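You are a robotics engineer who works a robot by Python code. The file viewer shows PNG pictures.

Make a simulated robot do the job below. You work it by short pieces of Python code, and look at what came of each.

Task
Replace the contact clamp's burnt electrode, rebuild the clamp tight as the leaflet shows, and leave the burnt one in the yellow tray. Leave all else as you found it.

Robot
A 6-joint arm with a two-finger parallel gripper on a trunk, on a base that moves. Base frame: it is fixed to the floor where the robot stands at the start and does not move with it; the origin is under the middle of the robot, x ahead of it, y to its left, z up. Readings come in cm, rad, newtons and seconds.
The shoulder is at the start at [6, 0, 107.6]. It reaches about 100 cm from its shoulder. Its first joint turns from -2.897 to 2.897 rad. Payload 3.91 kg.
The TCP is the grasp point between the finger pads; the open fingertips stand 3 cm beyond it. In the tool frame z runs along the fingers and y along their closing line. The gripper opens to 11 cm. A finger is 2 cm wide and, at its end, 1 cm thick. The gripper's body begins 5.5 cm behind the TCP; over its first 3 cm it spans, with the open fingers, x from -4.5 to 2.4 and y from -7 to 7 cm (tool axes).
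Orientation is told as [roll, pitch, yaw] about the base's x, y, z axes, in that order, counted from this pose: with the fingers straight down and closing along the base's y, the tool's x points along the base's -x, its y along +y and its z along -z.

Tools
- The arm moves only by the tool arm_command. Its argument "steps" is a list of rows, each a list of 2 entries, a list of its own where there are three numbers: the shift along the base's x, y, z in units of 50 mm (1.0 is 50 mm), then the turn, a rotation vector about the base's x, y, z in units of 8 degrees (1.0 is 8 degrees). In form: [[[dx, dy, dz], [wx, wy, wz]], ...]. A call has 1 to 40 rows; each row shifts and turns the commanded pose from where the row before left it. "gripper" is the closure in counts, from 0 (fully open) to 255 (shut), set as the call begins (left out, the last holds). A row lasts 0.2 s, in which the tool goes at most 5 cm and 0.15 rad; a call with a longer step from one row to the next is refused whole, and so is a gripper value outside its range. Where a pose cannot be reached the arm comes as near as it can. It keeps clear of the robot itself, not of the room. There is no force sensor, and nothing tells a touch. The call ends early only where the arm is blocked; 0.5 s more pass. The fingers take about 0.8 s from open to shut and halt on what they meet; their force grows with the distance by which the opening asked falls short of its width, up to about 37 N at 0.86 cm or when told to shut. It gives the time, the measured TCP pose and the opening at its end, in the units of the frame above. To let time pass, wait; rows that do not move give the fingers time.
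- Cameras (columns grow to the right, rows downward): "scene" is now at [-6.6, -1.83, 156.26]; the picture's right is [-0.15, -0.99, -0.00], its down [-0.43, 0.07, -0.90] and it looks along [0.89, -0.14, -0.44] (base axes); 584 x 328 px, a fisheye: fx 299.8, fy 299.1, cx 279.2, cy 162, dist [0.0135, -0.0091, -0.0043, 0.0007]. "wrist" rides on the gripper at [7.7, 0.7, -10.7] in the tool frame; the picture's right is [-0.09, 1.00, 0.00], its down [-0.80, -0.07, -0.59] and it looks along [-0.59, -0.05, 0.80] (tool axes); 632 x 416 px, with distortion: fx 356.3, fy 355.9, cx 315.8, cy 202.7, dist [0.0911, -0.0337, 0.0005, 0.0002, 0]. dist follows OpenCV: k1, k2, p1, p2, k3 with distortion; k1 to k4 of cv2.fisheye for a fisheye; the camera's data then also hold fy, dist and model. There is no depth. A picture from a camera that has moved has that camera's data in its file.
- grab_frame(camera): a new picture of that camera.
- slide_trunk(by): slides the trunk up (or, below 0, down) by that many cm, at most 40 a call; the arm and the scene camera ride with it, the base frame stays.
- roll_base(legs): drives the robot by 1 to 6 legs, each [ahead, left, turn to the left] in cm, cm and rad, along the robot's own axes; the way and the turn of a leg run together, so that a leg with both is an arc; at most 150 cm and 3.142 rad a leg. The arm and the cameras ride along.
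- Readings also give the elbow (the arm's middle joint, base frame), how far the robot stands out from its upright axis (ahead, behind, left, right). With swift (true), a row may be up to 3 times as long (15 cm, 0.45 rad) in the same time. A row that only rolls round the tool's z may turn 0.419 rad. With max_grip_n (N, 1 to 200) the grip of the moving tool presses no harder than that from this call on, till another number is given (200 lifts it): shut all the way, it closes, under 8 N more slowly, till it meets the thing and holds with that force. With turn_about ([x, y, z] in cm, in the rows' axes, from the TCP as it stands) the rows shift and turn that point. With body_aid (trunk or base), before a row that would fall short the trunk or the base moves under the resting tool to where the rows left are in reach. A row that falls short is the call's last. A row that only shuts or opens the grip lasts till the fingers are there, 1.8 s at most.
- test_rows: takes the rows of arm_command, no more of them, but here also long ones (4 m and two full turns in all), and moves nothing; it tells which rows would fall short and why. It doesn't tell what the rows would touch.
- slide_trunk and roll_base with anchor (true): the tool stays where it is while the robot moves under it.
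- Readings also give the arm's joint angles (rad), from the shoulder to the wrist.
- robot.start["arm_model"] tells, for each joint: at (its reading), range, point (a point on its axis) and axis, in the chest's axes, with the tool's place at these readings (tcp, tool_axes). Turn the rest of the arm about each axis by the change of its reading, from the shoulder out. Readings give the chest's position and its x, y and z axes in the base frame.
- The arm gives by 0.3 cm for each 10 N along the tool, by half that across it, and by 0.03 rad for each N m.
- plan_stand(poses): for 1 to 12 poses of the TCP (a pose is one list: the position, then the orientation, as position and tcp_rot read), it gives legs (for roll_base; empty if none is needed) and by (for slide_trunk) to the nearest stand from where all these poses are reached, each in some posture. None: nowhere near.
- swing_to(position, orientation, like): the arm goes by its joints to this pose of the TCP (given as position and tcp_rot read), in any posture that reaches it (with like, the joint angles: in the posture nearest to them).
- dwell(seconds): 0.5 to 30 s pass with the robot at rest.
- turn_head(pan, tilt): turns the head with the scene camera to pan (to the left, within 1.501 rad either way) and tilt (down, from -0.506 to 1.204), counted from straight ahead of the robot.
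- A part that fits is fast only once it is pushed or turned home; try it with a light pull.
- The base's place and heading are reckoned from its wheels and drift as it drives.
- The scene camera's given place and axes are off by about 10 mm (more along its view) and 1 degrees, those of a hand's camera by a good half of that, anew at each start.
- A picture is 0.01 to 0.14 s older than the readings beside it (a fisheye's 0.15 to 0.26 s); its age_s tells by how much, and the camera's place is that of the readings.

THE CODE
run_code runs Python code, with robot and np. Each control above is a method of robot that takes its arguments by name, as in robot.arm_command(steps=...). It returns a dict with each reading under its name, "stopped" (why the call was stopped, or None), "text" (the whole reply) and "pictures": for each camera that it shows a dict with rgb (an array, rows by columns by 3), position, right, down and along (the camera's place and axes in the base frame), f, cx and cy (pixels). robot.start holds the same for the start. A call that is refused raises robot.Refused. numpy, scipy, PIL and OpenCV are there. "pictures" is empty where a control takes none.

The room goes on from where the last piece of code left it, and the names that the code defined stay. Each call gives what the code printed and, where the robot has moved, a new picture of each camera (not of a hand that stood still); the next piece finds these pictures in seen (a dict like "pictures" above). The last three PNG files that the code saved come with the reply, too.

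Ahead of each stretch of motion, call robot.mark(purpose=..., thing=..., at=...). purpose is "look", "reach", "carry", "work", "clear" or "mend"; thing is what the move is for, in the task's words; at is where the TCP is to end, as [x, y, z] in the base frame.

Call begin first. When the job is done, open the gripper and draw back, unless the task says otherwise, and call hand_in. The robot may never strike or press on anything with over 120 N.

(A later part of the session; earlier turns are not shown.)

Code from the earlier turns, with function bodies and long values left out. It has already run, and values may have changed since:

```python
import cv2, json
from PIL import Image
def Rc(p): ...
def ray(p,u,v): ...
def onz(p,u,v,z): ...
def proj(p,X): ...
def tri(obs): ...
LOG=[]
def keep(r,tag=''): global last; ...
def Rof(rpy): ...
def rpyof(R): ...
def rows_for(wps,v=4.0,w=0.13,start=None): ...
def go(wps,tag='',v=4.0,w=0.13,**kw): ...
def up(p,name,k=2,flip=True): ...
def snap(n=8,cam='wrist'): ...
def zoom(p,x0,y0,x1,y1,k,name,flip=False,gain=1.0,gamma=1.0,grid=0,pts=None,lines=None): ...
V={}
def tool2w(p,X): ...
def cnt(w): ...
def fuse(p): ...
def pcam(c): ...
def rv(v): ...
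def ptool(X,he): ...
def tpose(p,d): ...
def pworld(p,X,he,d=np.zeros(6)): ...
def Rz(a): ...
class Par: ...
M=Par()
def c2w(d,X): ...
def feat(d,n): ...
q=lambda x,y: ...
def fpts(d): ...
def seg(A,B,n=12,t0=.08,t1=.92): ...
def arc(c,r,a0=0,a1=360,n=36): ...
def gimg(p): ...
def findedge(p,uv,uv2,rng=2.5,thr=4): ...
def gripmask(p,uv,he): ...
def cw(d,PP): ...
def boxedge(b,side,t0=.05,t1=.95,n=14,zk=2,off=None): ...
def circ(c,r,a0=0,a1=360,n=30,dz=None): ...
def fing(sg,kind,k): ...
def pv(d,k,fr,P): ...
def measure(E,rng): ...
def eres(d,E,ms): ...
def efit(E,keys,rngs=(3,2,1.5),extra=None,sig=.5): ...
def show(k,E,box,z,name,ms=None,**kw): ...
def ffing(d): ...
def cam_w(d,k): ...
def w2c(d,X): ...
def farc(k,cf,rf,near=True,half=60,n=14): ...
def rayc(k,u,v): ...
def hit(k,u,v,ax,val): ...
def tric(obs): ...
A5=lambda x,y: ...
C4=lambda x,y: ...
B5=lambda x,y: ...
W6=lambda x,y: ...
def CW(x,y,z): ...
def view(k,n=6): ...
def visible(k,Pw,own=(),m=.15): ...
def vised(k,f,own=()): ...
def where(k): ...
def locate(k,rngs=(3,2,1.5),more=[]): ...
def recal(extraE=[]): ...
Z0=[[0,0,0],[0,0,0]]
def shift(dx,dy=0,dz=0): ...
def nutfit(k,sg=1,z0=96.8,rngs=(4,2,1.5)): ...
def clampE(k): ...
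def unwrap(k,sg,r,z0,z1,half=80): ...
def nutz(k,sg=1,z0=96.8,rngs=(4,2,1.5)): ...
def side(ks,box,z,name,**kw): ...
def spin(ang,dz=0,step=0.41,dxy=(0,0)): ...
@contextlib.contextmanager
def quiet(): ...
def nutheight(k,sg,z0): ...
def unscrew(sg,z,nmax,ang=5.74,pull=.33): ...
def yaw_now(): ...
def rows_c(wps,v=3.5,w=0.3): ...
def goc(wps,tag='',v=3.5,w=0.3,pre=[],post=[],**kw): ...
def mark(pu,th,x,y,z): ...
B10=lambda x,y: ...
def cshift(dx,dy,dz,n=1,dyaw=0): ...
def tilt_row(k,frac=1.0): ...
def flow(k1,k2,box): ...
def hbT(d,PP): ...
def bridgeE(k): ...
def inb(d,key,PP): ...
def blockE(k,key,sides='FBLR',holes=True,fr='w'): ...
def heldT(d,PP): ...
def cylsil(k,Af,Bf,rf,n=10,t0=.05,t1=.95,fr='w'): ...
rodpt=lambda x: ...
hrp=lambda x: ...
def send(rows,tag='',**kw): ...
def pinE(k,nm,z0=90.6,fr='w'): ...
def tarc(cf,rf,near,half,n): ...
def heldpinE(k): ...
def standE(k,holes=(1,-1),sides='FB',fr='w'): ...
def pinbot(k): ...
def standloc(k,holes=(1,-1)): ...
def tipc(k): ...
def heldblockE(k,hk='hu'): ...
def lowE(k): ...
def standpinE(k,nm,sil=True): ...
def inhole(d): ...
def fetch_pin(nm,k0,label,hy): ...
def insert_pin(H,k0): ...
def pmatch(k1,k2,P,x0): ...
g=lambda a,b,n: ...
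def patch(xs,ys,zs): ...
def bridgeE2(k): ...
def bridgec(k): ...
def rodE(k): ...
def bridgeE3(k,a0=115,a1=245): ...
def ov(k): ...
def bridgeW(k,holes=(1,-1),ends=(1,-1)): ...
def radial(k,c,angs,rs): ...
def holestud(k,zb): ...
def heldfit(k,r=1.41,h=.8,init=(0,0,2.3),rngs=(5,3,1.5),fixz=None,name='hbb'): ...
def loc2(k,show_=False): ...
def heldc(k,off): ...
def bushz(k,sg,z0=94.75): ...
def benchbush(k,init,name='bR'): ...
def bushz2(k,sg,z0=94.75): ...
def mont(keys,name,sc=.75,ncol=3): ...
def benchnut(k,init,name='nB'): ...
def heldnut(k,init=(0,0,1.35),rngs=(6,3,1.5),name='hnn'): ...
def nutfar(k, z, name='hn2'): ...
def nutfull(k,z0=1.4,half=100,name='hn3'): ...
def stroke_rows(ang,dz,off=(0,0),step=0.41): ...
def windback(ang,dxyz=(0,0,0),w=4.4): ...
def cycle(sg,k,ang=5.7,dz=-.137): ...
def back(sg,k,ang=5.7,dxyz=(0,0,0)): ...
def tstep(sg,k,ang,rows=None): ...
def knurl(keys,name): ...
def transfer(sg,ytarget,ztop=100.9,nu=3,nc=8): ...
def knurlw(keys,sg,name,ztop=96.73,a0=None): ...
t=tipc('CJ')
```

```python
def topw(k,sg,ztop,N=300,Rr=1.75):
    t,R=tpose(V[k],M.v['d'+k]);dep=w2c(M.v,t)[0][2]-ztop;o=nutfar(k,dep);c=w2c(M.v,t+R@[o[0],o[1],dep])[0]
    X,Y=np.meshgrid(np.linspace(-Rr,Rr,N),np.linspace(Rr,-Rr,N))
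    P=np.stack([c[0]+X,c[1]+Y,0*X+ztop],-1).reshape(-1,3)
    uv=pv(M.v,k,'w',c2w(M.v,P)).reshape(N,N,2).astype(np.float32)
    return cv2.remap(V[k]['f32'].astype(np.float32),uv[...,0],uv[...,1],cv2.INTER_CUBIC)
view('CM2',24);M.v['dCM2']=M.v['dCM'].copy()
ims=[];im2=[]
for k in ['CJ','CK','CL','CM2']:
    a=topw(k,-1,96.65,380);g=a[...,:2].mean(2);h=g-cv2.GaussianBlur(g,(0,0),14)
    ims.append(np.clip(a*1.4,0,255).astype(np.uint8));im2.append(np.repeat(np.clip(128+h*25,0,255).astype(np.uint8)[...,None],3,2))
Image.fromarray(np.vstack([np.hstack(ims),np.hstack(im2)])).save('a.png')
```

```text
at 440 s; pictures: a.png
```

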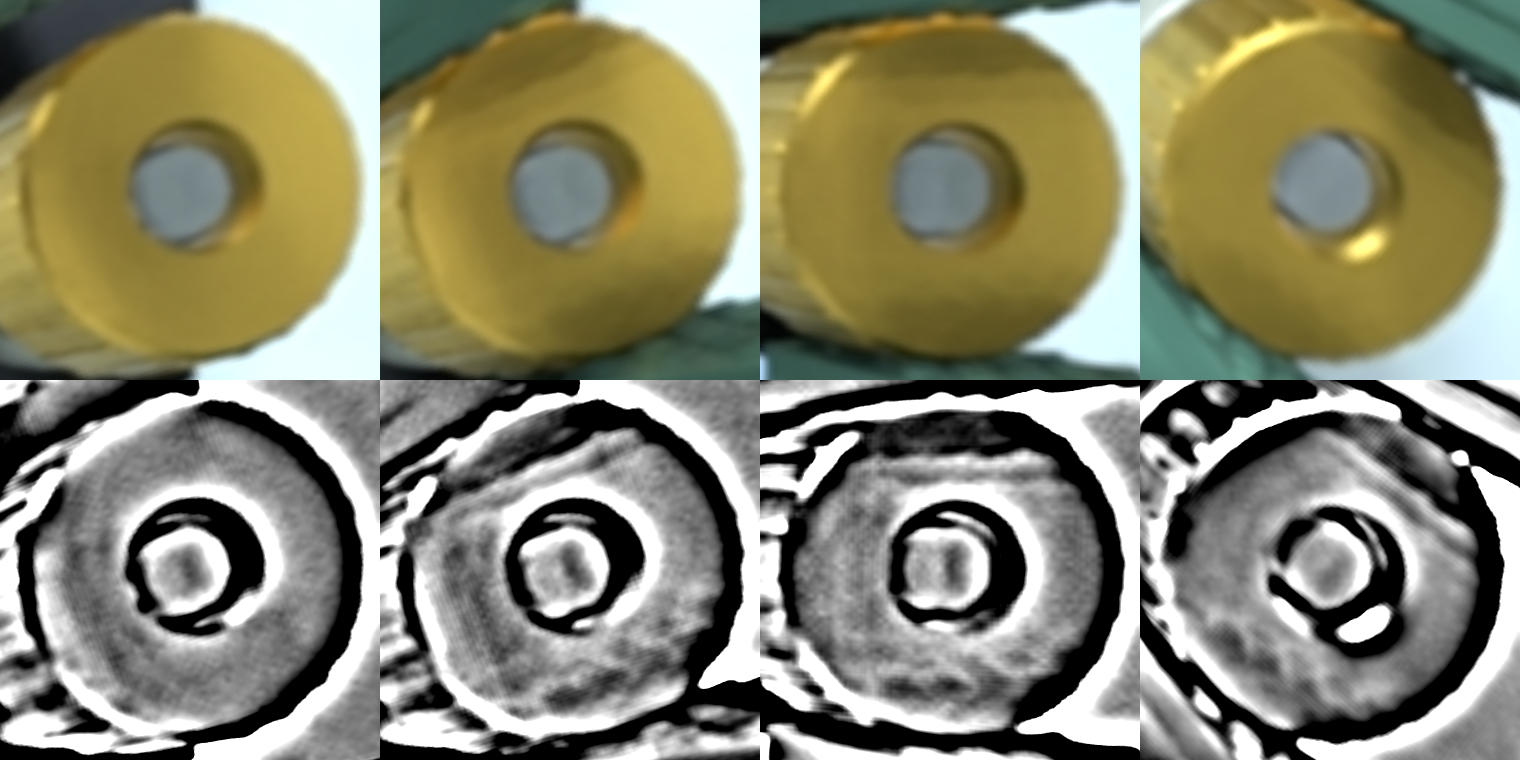

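```python
from scipy.ndimage import map_coordinates
def ribphase(k,sg,ztop,half=55):
    t,R=tpose(V[k],M.v['d'+k]);dep=w2c(M.v,t)[0][2]-ztop;o=nutfar(k,dep);c=w2c(M.v,t+R@[o[0],o[1],dep])[0]
    cc=w2c(M.v,cam_w(M.v,k))[0]-c;a0=np.arctan2(cc[1],cc[0])+np.pi
    A=a0+np.radians(np.arange(-half,half+.1,.5));Rr=np.linspace(1.45,1.75,61)
    AA,RR=np.meshgrid(A,Rr)
    P=np.stack([c[0]+RR*np.cos(AA),c[1]+RR*np.sin(AA),0*AA+ztop],-1).reshape(-1,3)
    uv=pv(M.v,k,'w',c2w(M.v,P));f=V[k]['f32'].astype(float);ch=f[...,0]-f[...,2]
    im=map_coordinates(ch,[uv[:,1],uv[:,0]],order=3).reshape(AA.shape)
    n=(im-im[-8:].mean(0))/(im[:8].mean(0)-im[-8:].mean(0));rad=1.45+n.sum(0)*.005
    x=A-a0;B=np.stack([x**i for i in range(6)]+[np.cos(24*A),np.sin(24*A)],1)
    s=np.linalg.lstsq(B,rad,rcond=None)[0];res=(rad-B@s).std()
    return round(float(np.degrees(np.arctan2(s[-1],s[-2]))/24%15),1),round(float(np.hypot(*s[-2:])),4),round(float(res),4)
for k in ['BR','BS','BT','BU','BV','BW','BX','CI','CJ','CK','CL','CM','CM2']:
    t,R=tpose(V[k],M.v['d'+k]);y=np.degrees(rpyof(Rz(M.v['C'][2]).T@R)[2]);p=ribphase(k,-1,96.66);print(k,round(y,1),p,'rel',round((p[0]-y)%15,1))
for k in ['AO','CA','CB','CC','CD','CE','CF','CG','CH']:
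    t,R=tpose(V[k],M.v['d'+k]);y=np.degrees(rpyof(Rz(M.v['C'][2]).T@R)[2]);p=ribphase(k,1,96.75);print(k,round(y,1),p,'rel',round((p[0]-y)%15,1))
```

```text
BR 159.1 (0.7, 0.0012, 0.0016) rel 6.6
BS 73.0 (2.4, 0.0018, 0.0037) rel 4.4
BT 15.8 (8.0, 0.0021, 0.0018) rel 7.2
BU -30.1 (6.3, 0.0015, 0.0023) rel 6.4
BV -70.0 (12.1, 0.0013, 0.0019) rel 7.1
BW -118.8 (7.1, 0.0012, 0.0014) rel 5.9
BX -167.2 (4.6, 0.0027, 0.0024) rel 6.8
CI 25.4 (5.1, 0.0019, 0.0016) rel 9.7
CJ 25.2 (5.5, 0.0016, 0.0016) rel 10.3
CK 25.2 (4.8, 0.0021, 0.0016) rel 9.6
CL 3.2 (2.4, 0.0022, 0.0025) rel 14.2
CM -34.3 (2.1, 0.003, 0.0018) rel 6.4
CM2 -34.3 (2.3, 0.0028, 0.0017) rel 6.6
AO -151.7 (2.4, 0.0032, 0.0019) rel 4.1
CA 165.7 (2.5, 0.0023, 0.0017) rel 1.8
CB 165.6 (2.2, 0.0018, 0.0016) rel 1.6
CC 165.5 (2.6, 0.0015, 0.002) rel 2.1
CD 80.3 (5.9, 0.0013, 0.0016) rel 0.6
CE 57.7 (13.3, 0.0018, 0.0021) rel 0.6
CF 5.6 (3.3, 0.0017, 0.0015) rel 12.7
CG -4.1 (3.2, 0.0026, 0.002) rel 7.3
CH -37.7 (4.5, 0.0023, 0.002) rel 12.2
at 440 s; pictures: none, as the robot has not moved
```

```python
print(robot.start['position'],robot.start['tcp_rot'],robot.start['opening'],w2c(M.v,np.array(robot.start['position']))[0])
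mark('clear','contact clamp',-9,-1,110)
r=send([Z0],'release',gripper=cnt(5.5))
r=goc([(0.2,-7,102,None,2.0),(-9,-1,110,0)],'draw back',w=.148,gripper=0)
E,ms=loc2('DA')
zoom(V['DA'],60,60,560,330,3,'a.png')
```

```text
[13.75, -44.3, 111.7] [0.003, 0.0, 0.0] 11.0 [-69.426 -21.407 111.7  ]
release t 440.6 pos [78.32, -14.43, 97.94] rot [-0.002, 0.004, -0.376] open 5.53 stop None q [0.059, 0.703, 0.0, 1.491, 0.002, 0.949, 0.539]
   err [-0.194  0.323 -0.355] [-0.0, 0.004, -0.009]
draw back t 442.5 pos [67.55, -10.47, 109.96] rot [-0.004, -0.002, 0.223] open 10.95 stop None q [-0.08, 0.328, 0.0, 1.669, -0.005, 1.143, 0.084]
   err [-0.441  0.45  -0.19 ] [-0.003, -0.003, -0.007]
   in clamp frame [ -9.336  -0.717 109.96 ]
DA TCP in clamp [ -9.369  -0.774 110.038] tip [ -9.36   -0.791 107.038] rpy [-0.0056, -0.0031, -0.0071] true-cmd [-0.461  0.386 -0.112]
at 442 s; pictures: scene, wrist, a.png
```

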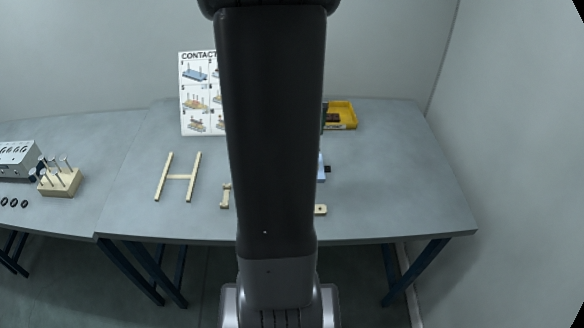

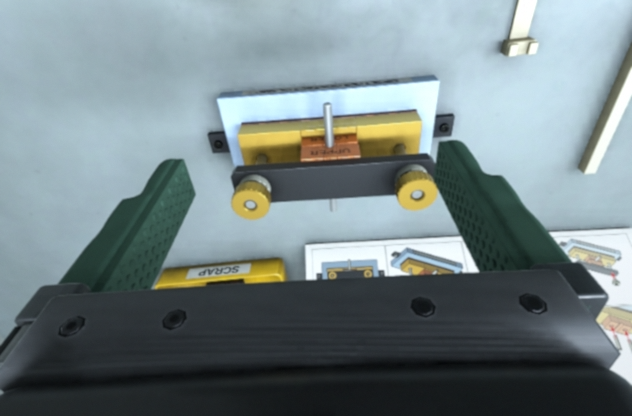

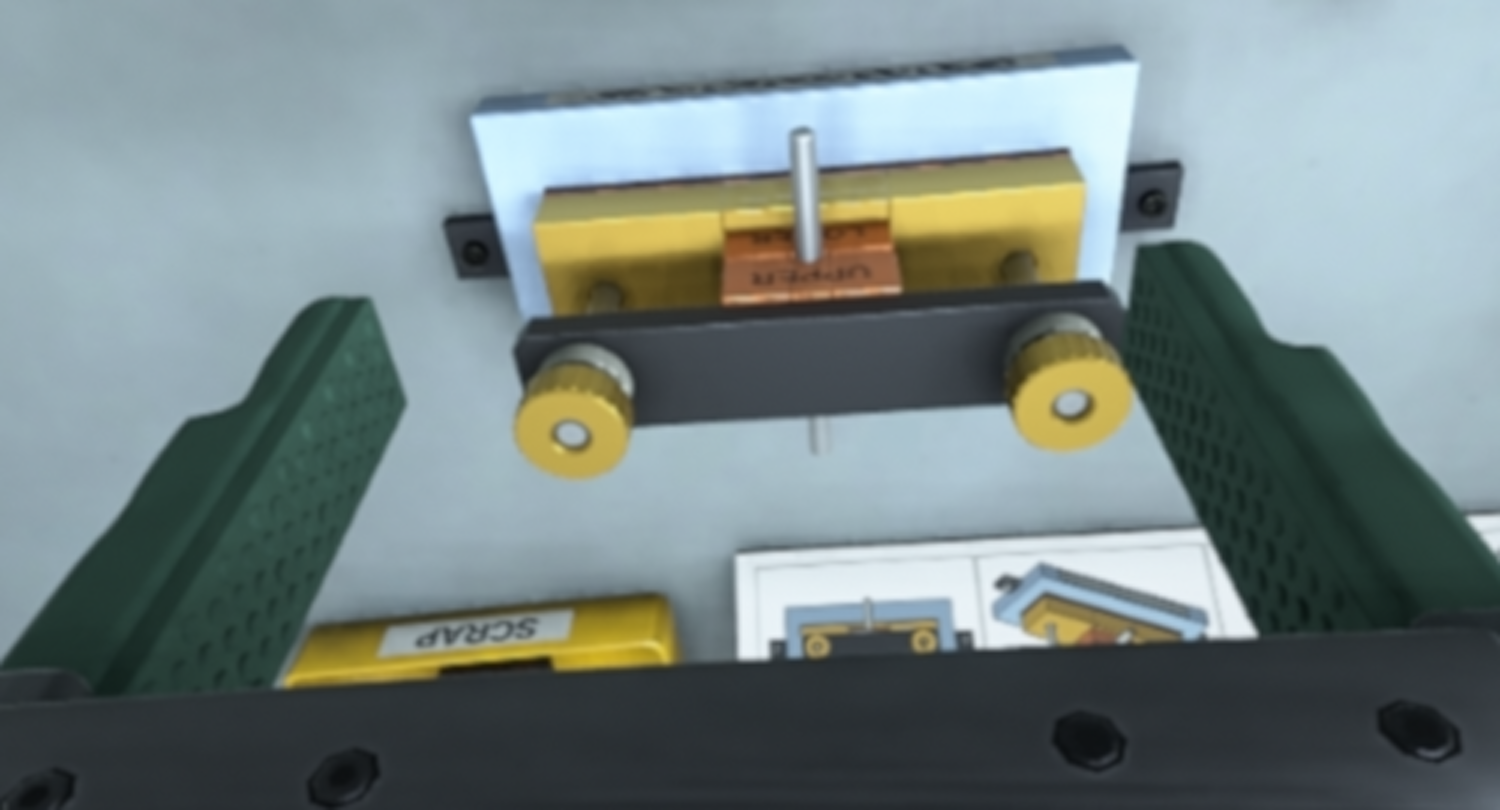

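```python
for sg in (1,-1):
    with quiet(): nutz('DA',sg,96.7)
    print('nut',sg,float(M.v['nz']))
zoom(V['DA'],200,60,460,230,5,'a.png',flip=True,grid=0)
for k in ['a','c']:
    t,R=tpose(V[k],M.v['d'+k]);print(k,w2c(M.v,t)[0].round(1),np.round(rpyof(Rz(M.v['C'][2]).T@R),2))
print('rod ends',hit('DA',327.7,103.5,2,90.7).round(2),hit('DA',333.3,211,2,90.6).round(2))
s0=robot.start['pictures']['scene']['rgb']
def sc(tag):
    for t_,r_ in LOG[::-1]:
        if t_==tag and 'scene' in r_.get('pictures',{}): return r_['pictures']['scene']['rgb']
now=robot.grab_frame(camera='scene')['pictures']['scene']['rgb']
ims=[s0,now]+[x for x in [sc('nutR in'),sc('bushL in')] if x is not None]
while len(ims)%2: ims.append(now*0)
Image.fromarray(cv2.resize(np.vstack([np.hstack(ims[i:i+2]) for i in range(0,len(ims),2)]),None,fx=1.4,fy=1.4,interpolation=cv2.INTER_CUBIC)).save('b.png')
mont(['a','c','DA','CI'],'c.png',1.0,2)
```

```text
nut 1 96.77481430755763
nut -1 96.6717400265636
a [ -3.5   5.7 106. ] [-0.    0.    0.01]
c [  1.2   6.8 101.6] [ 0.    0.   -2.78]
rod ends [-5.99  0.14 90.7 ] [ 6.03  0.01 90.6 ]
at 442 s; pictures: a.png, b.png, c.png
```

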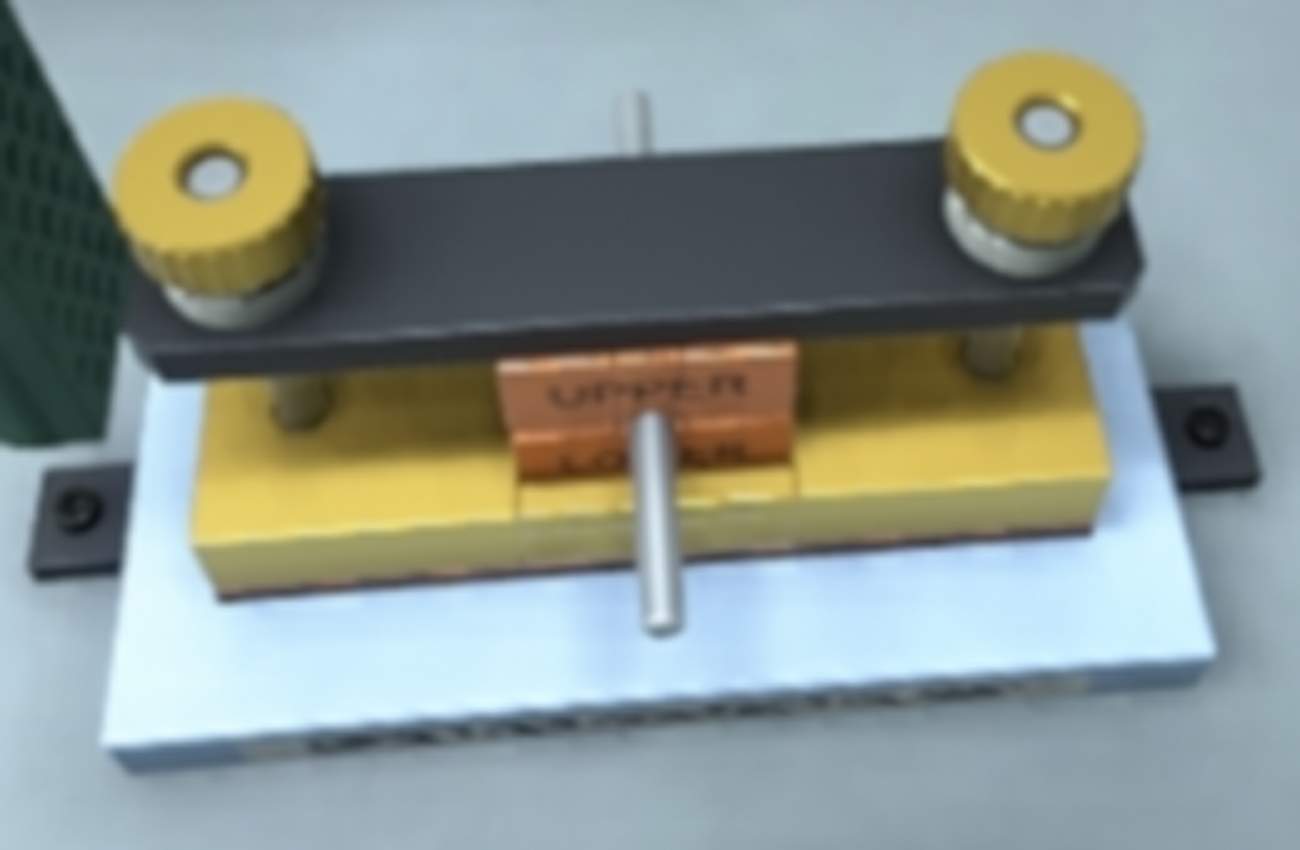

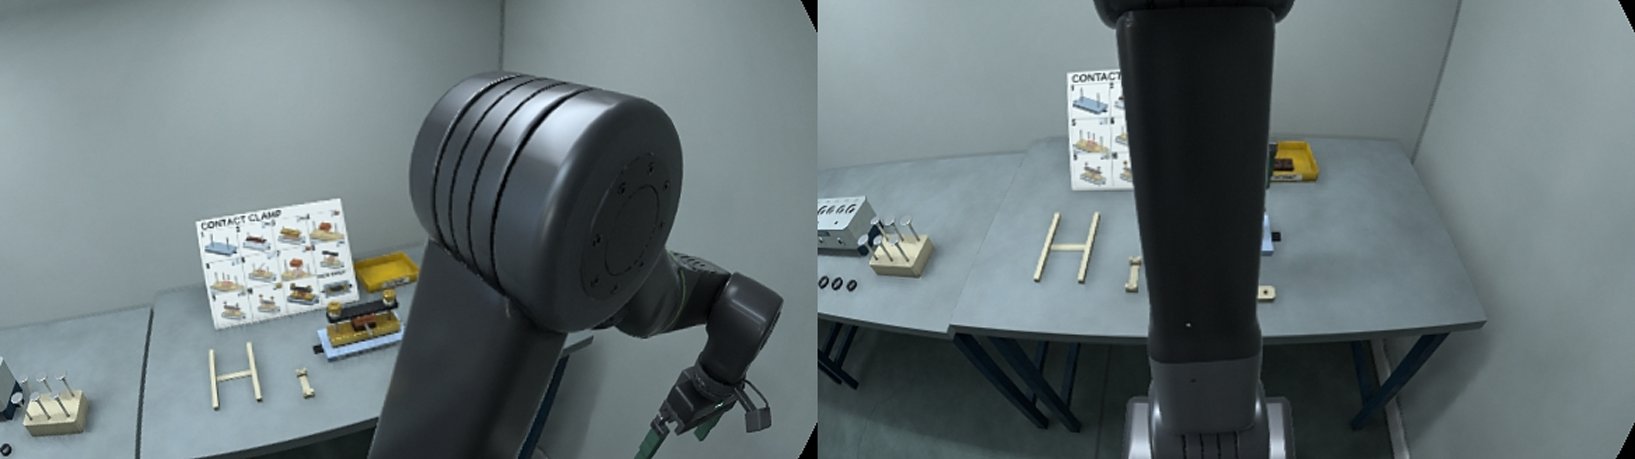

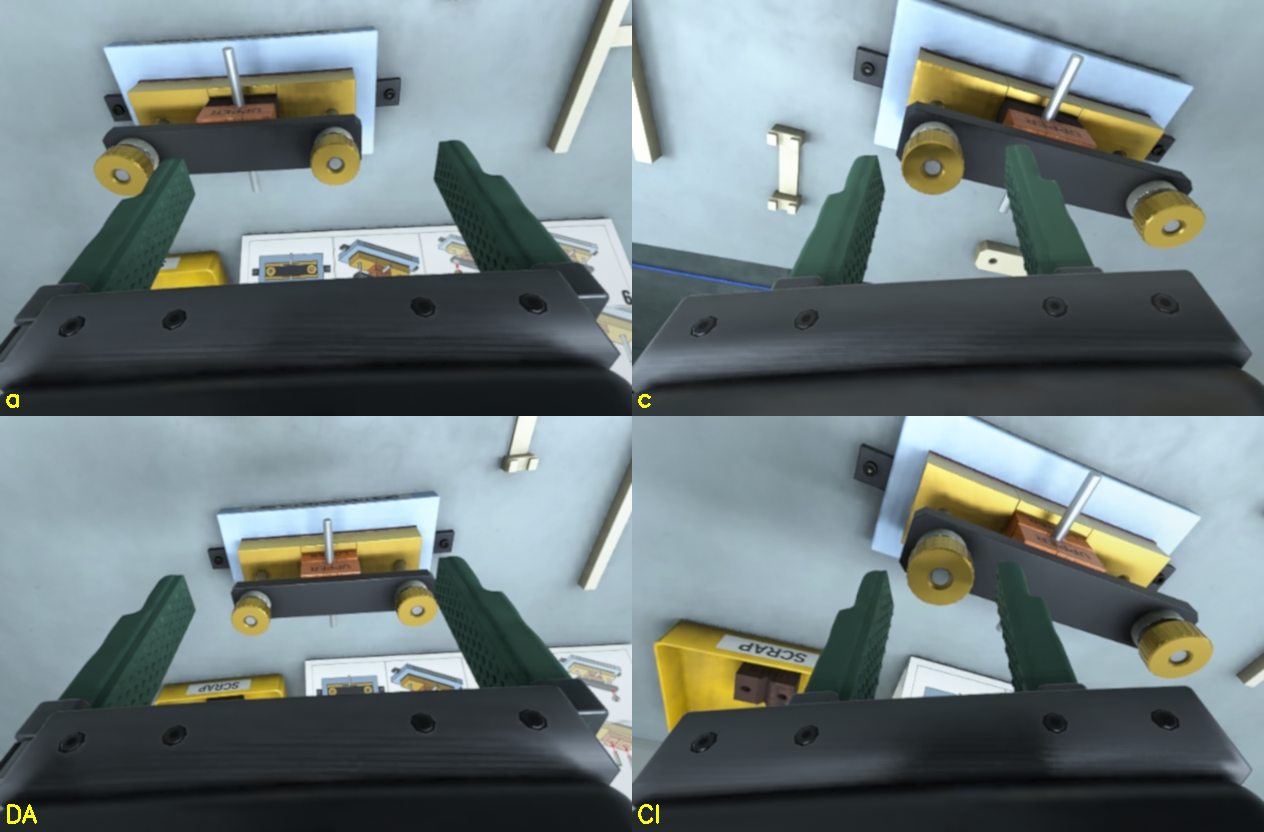

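Request:
hand_in()

```text
Handed in.
```

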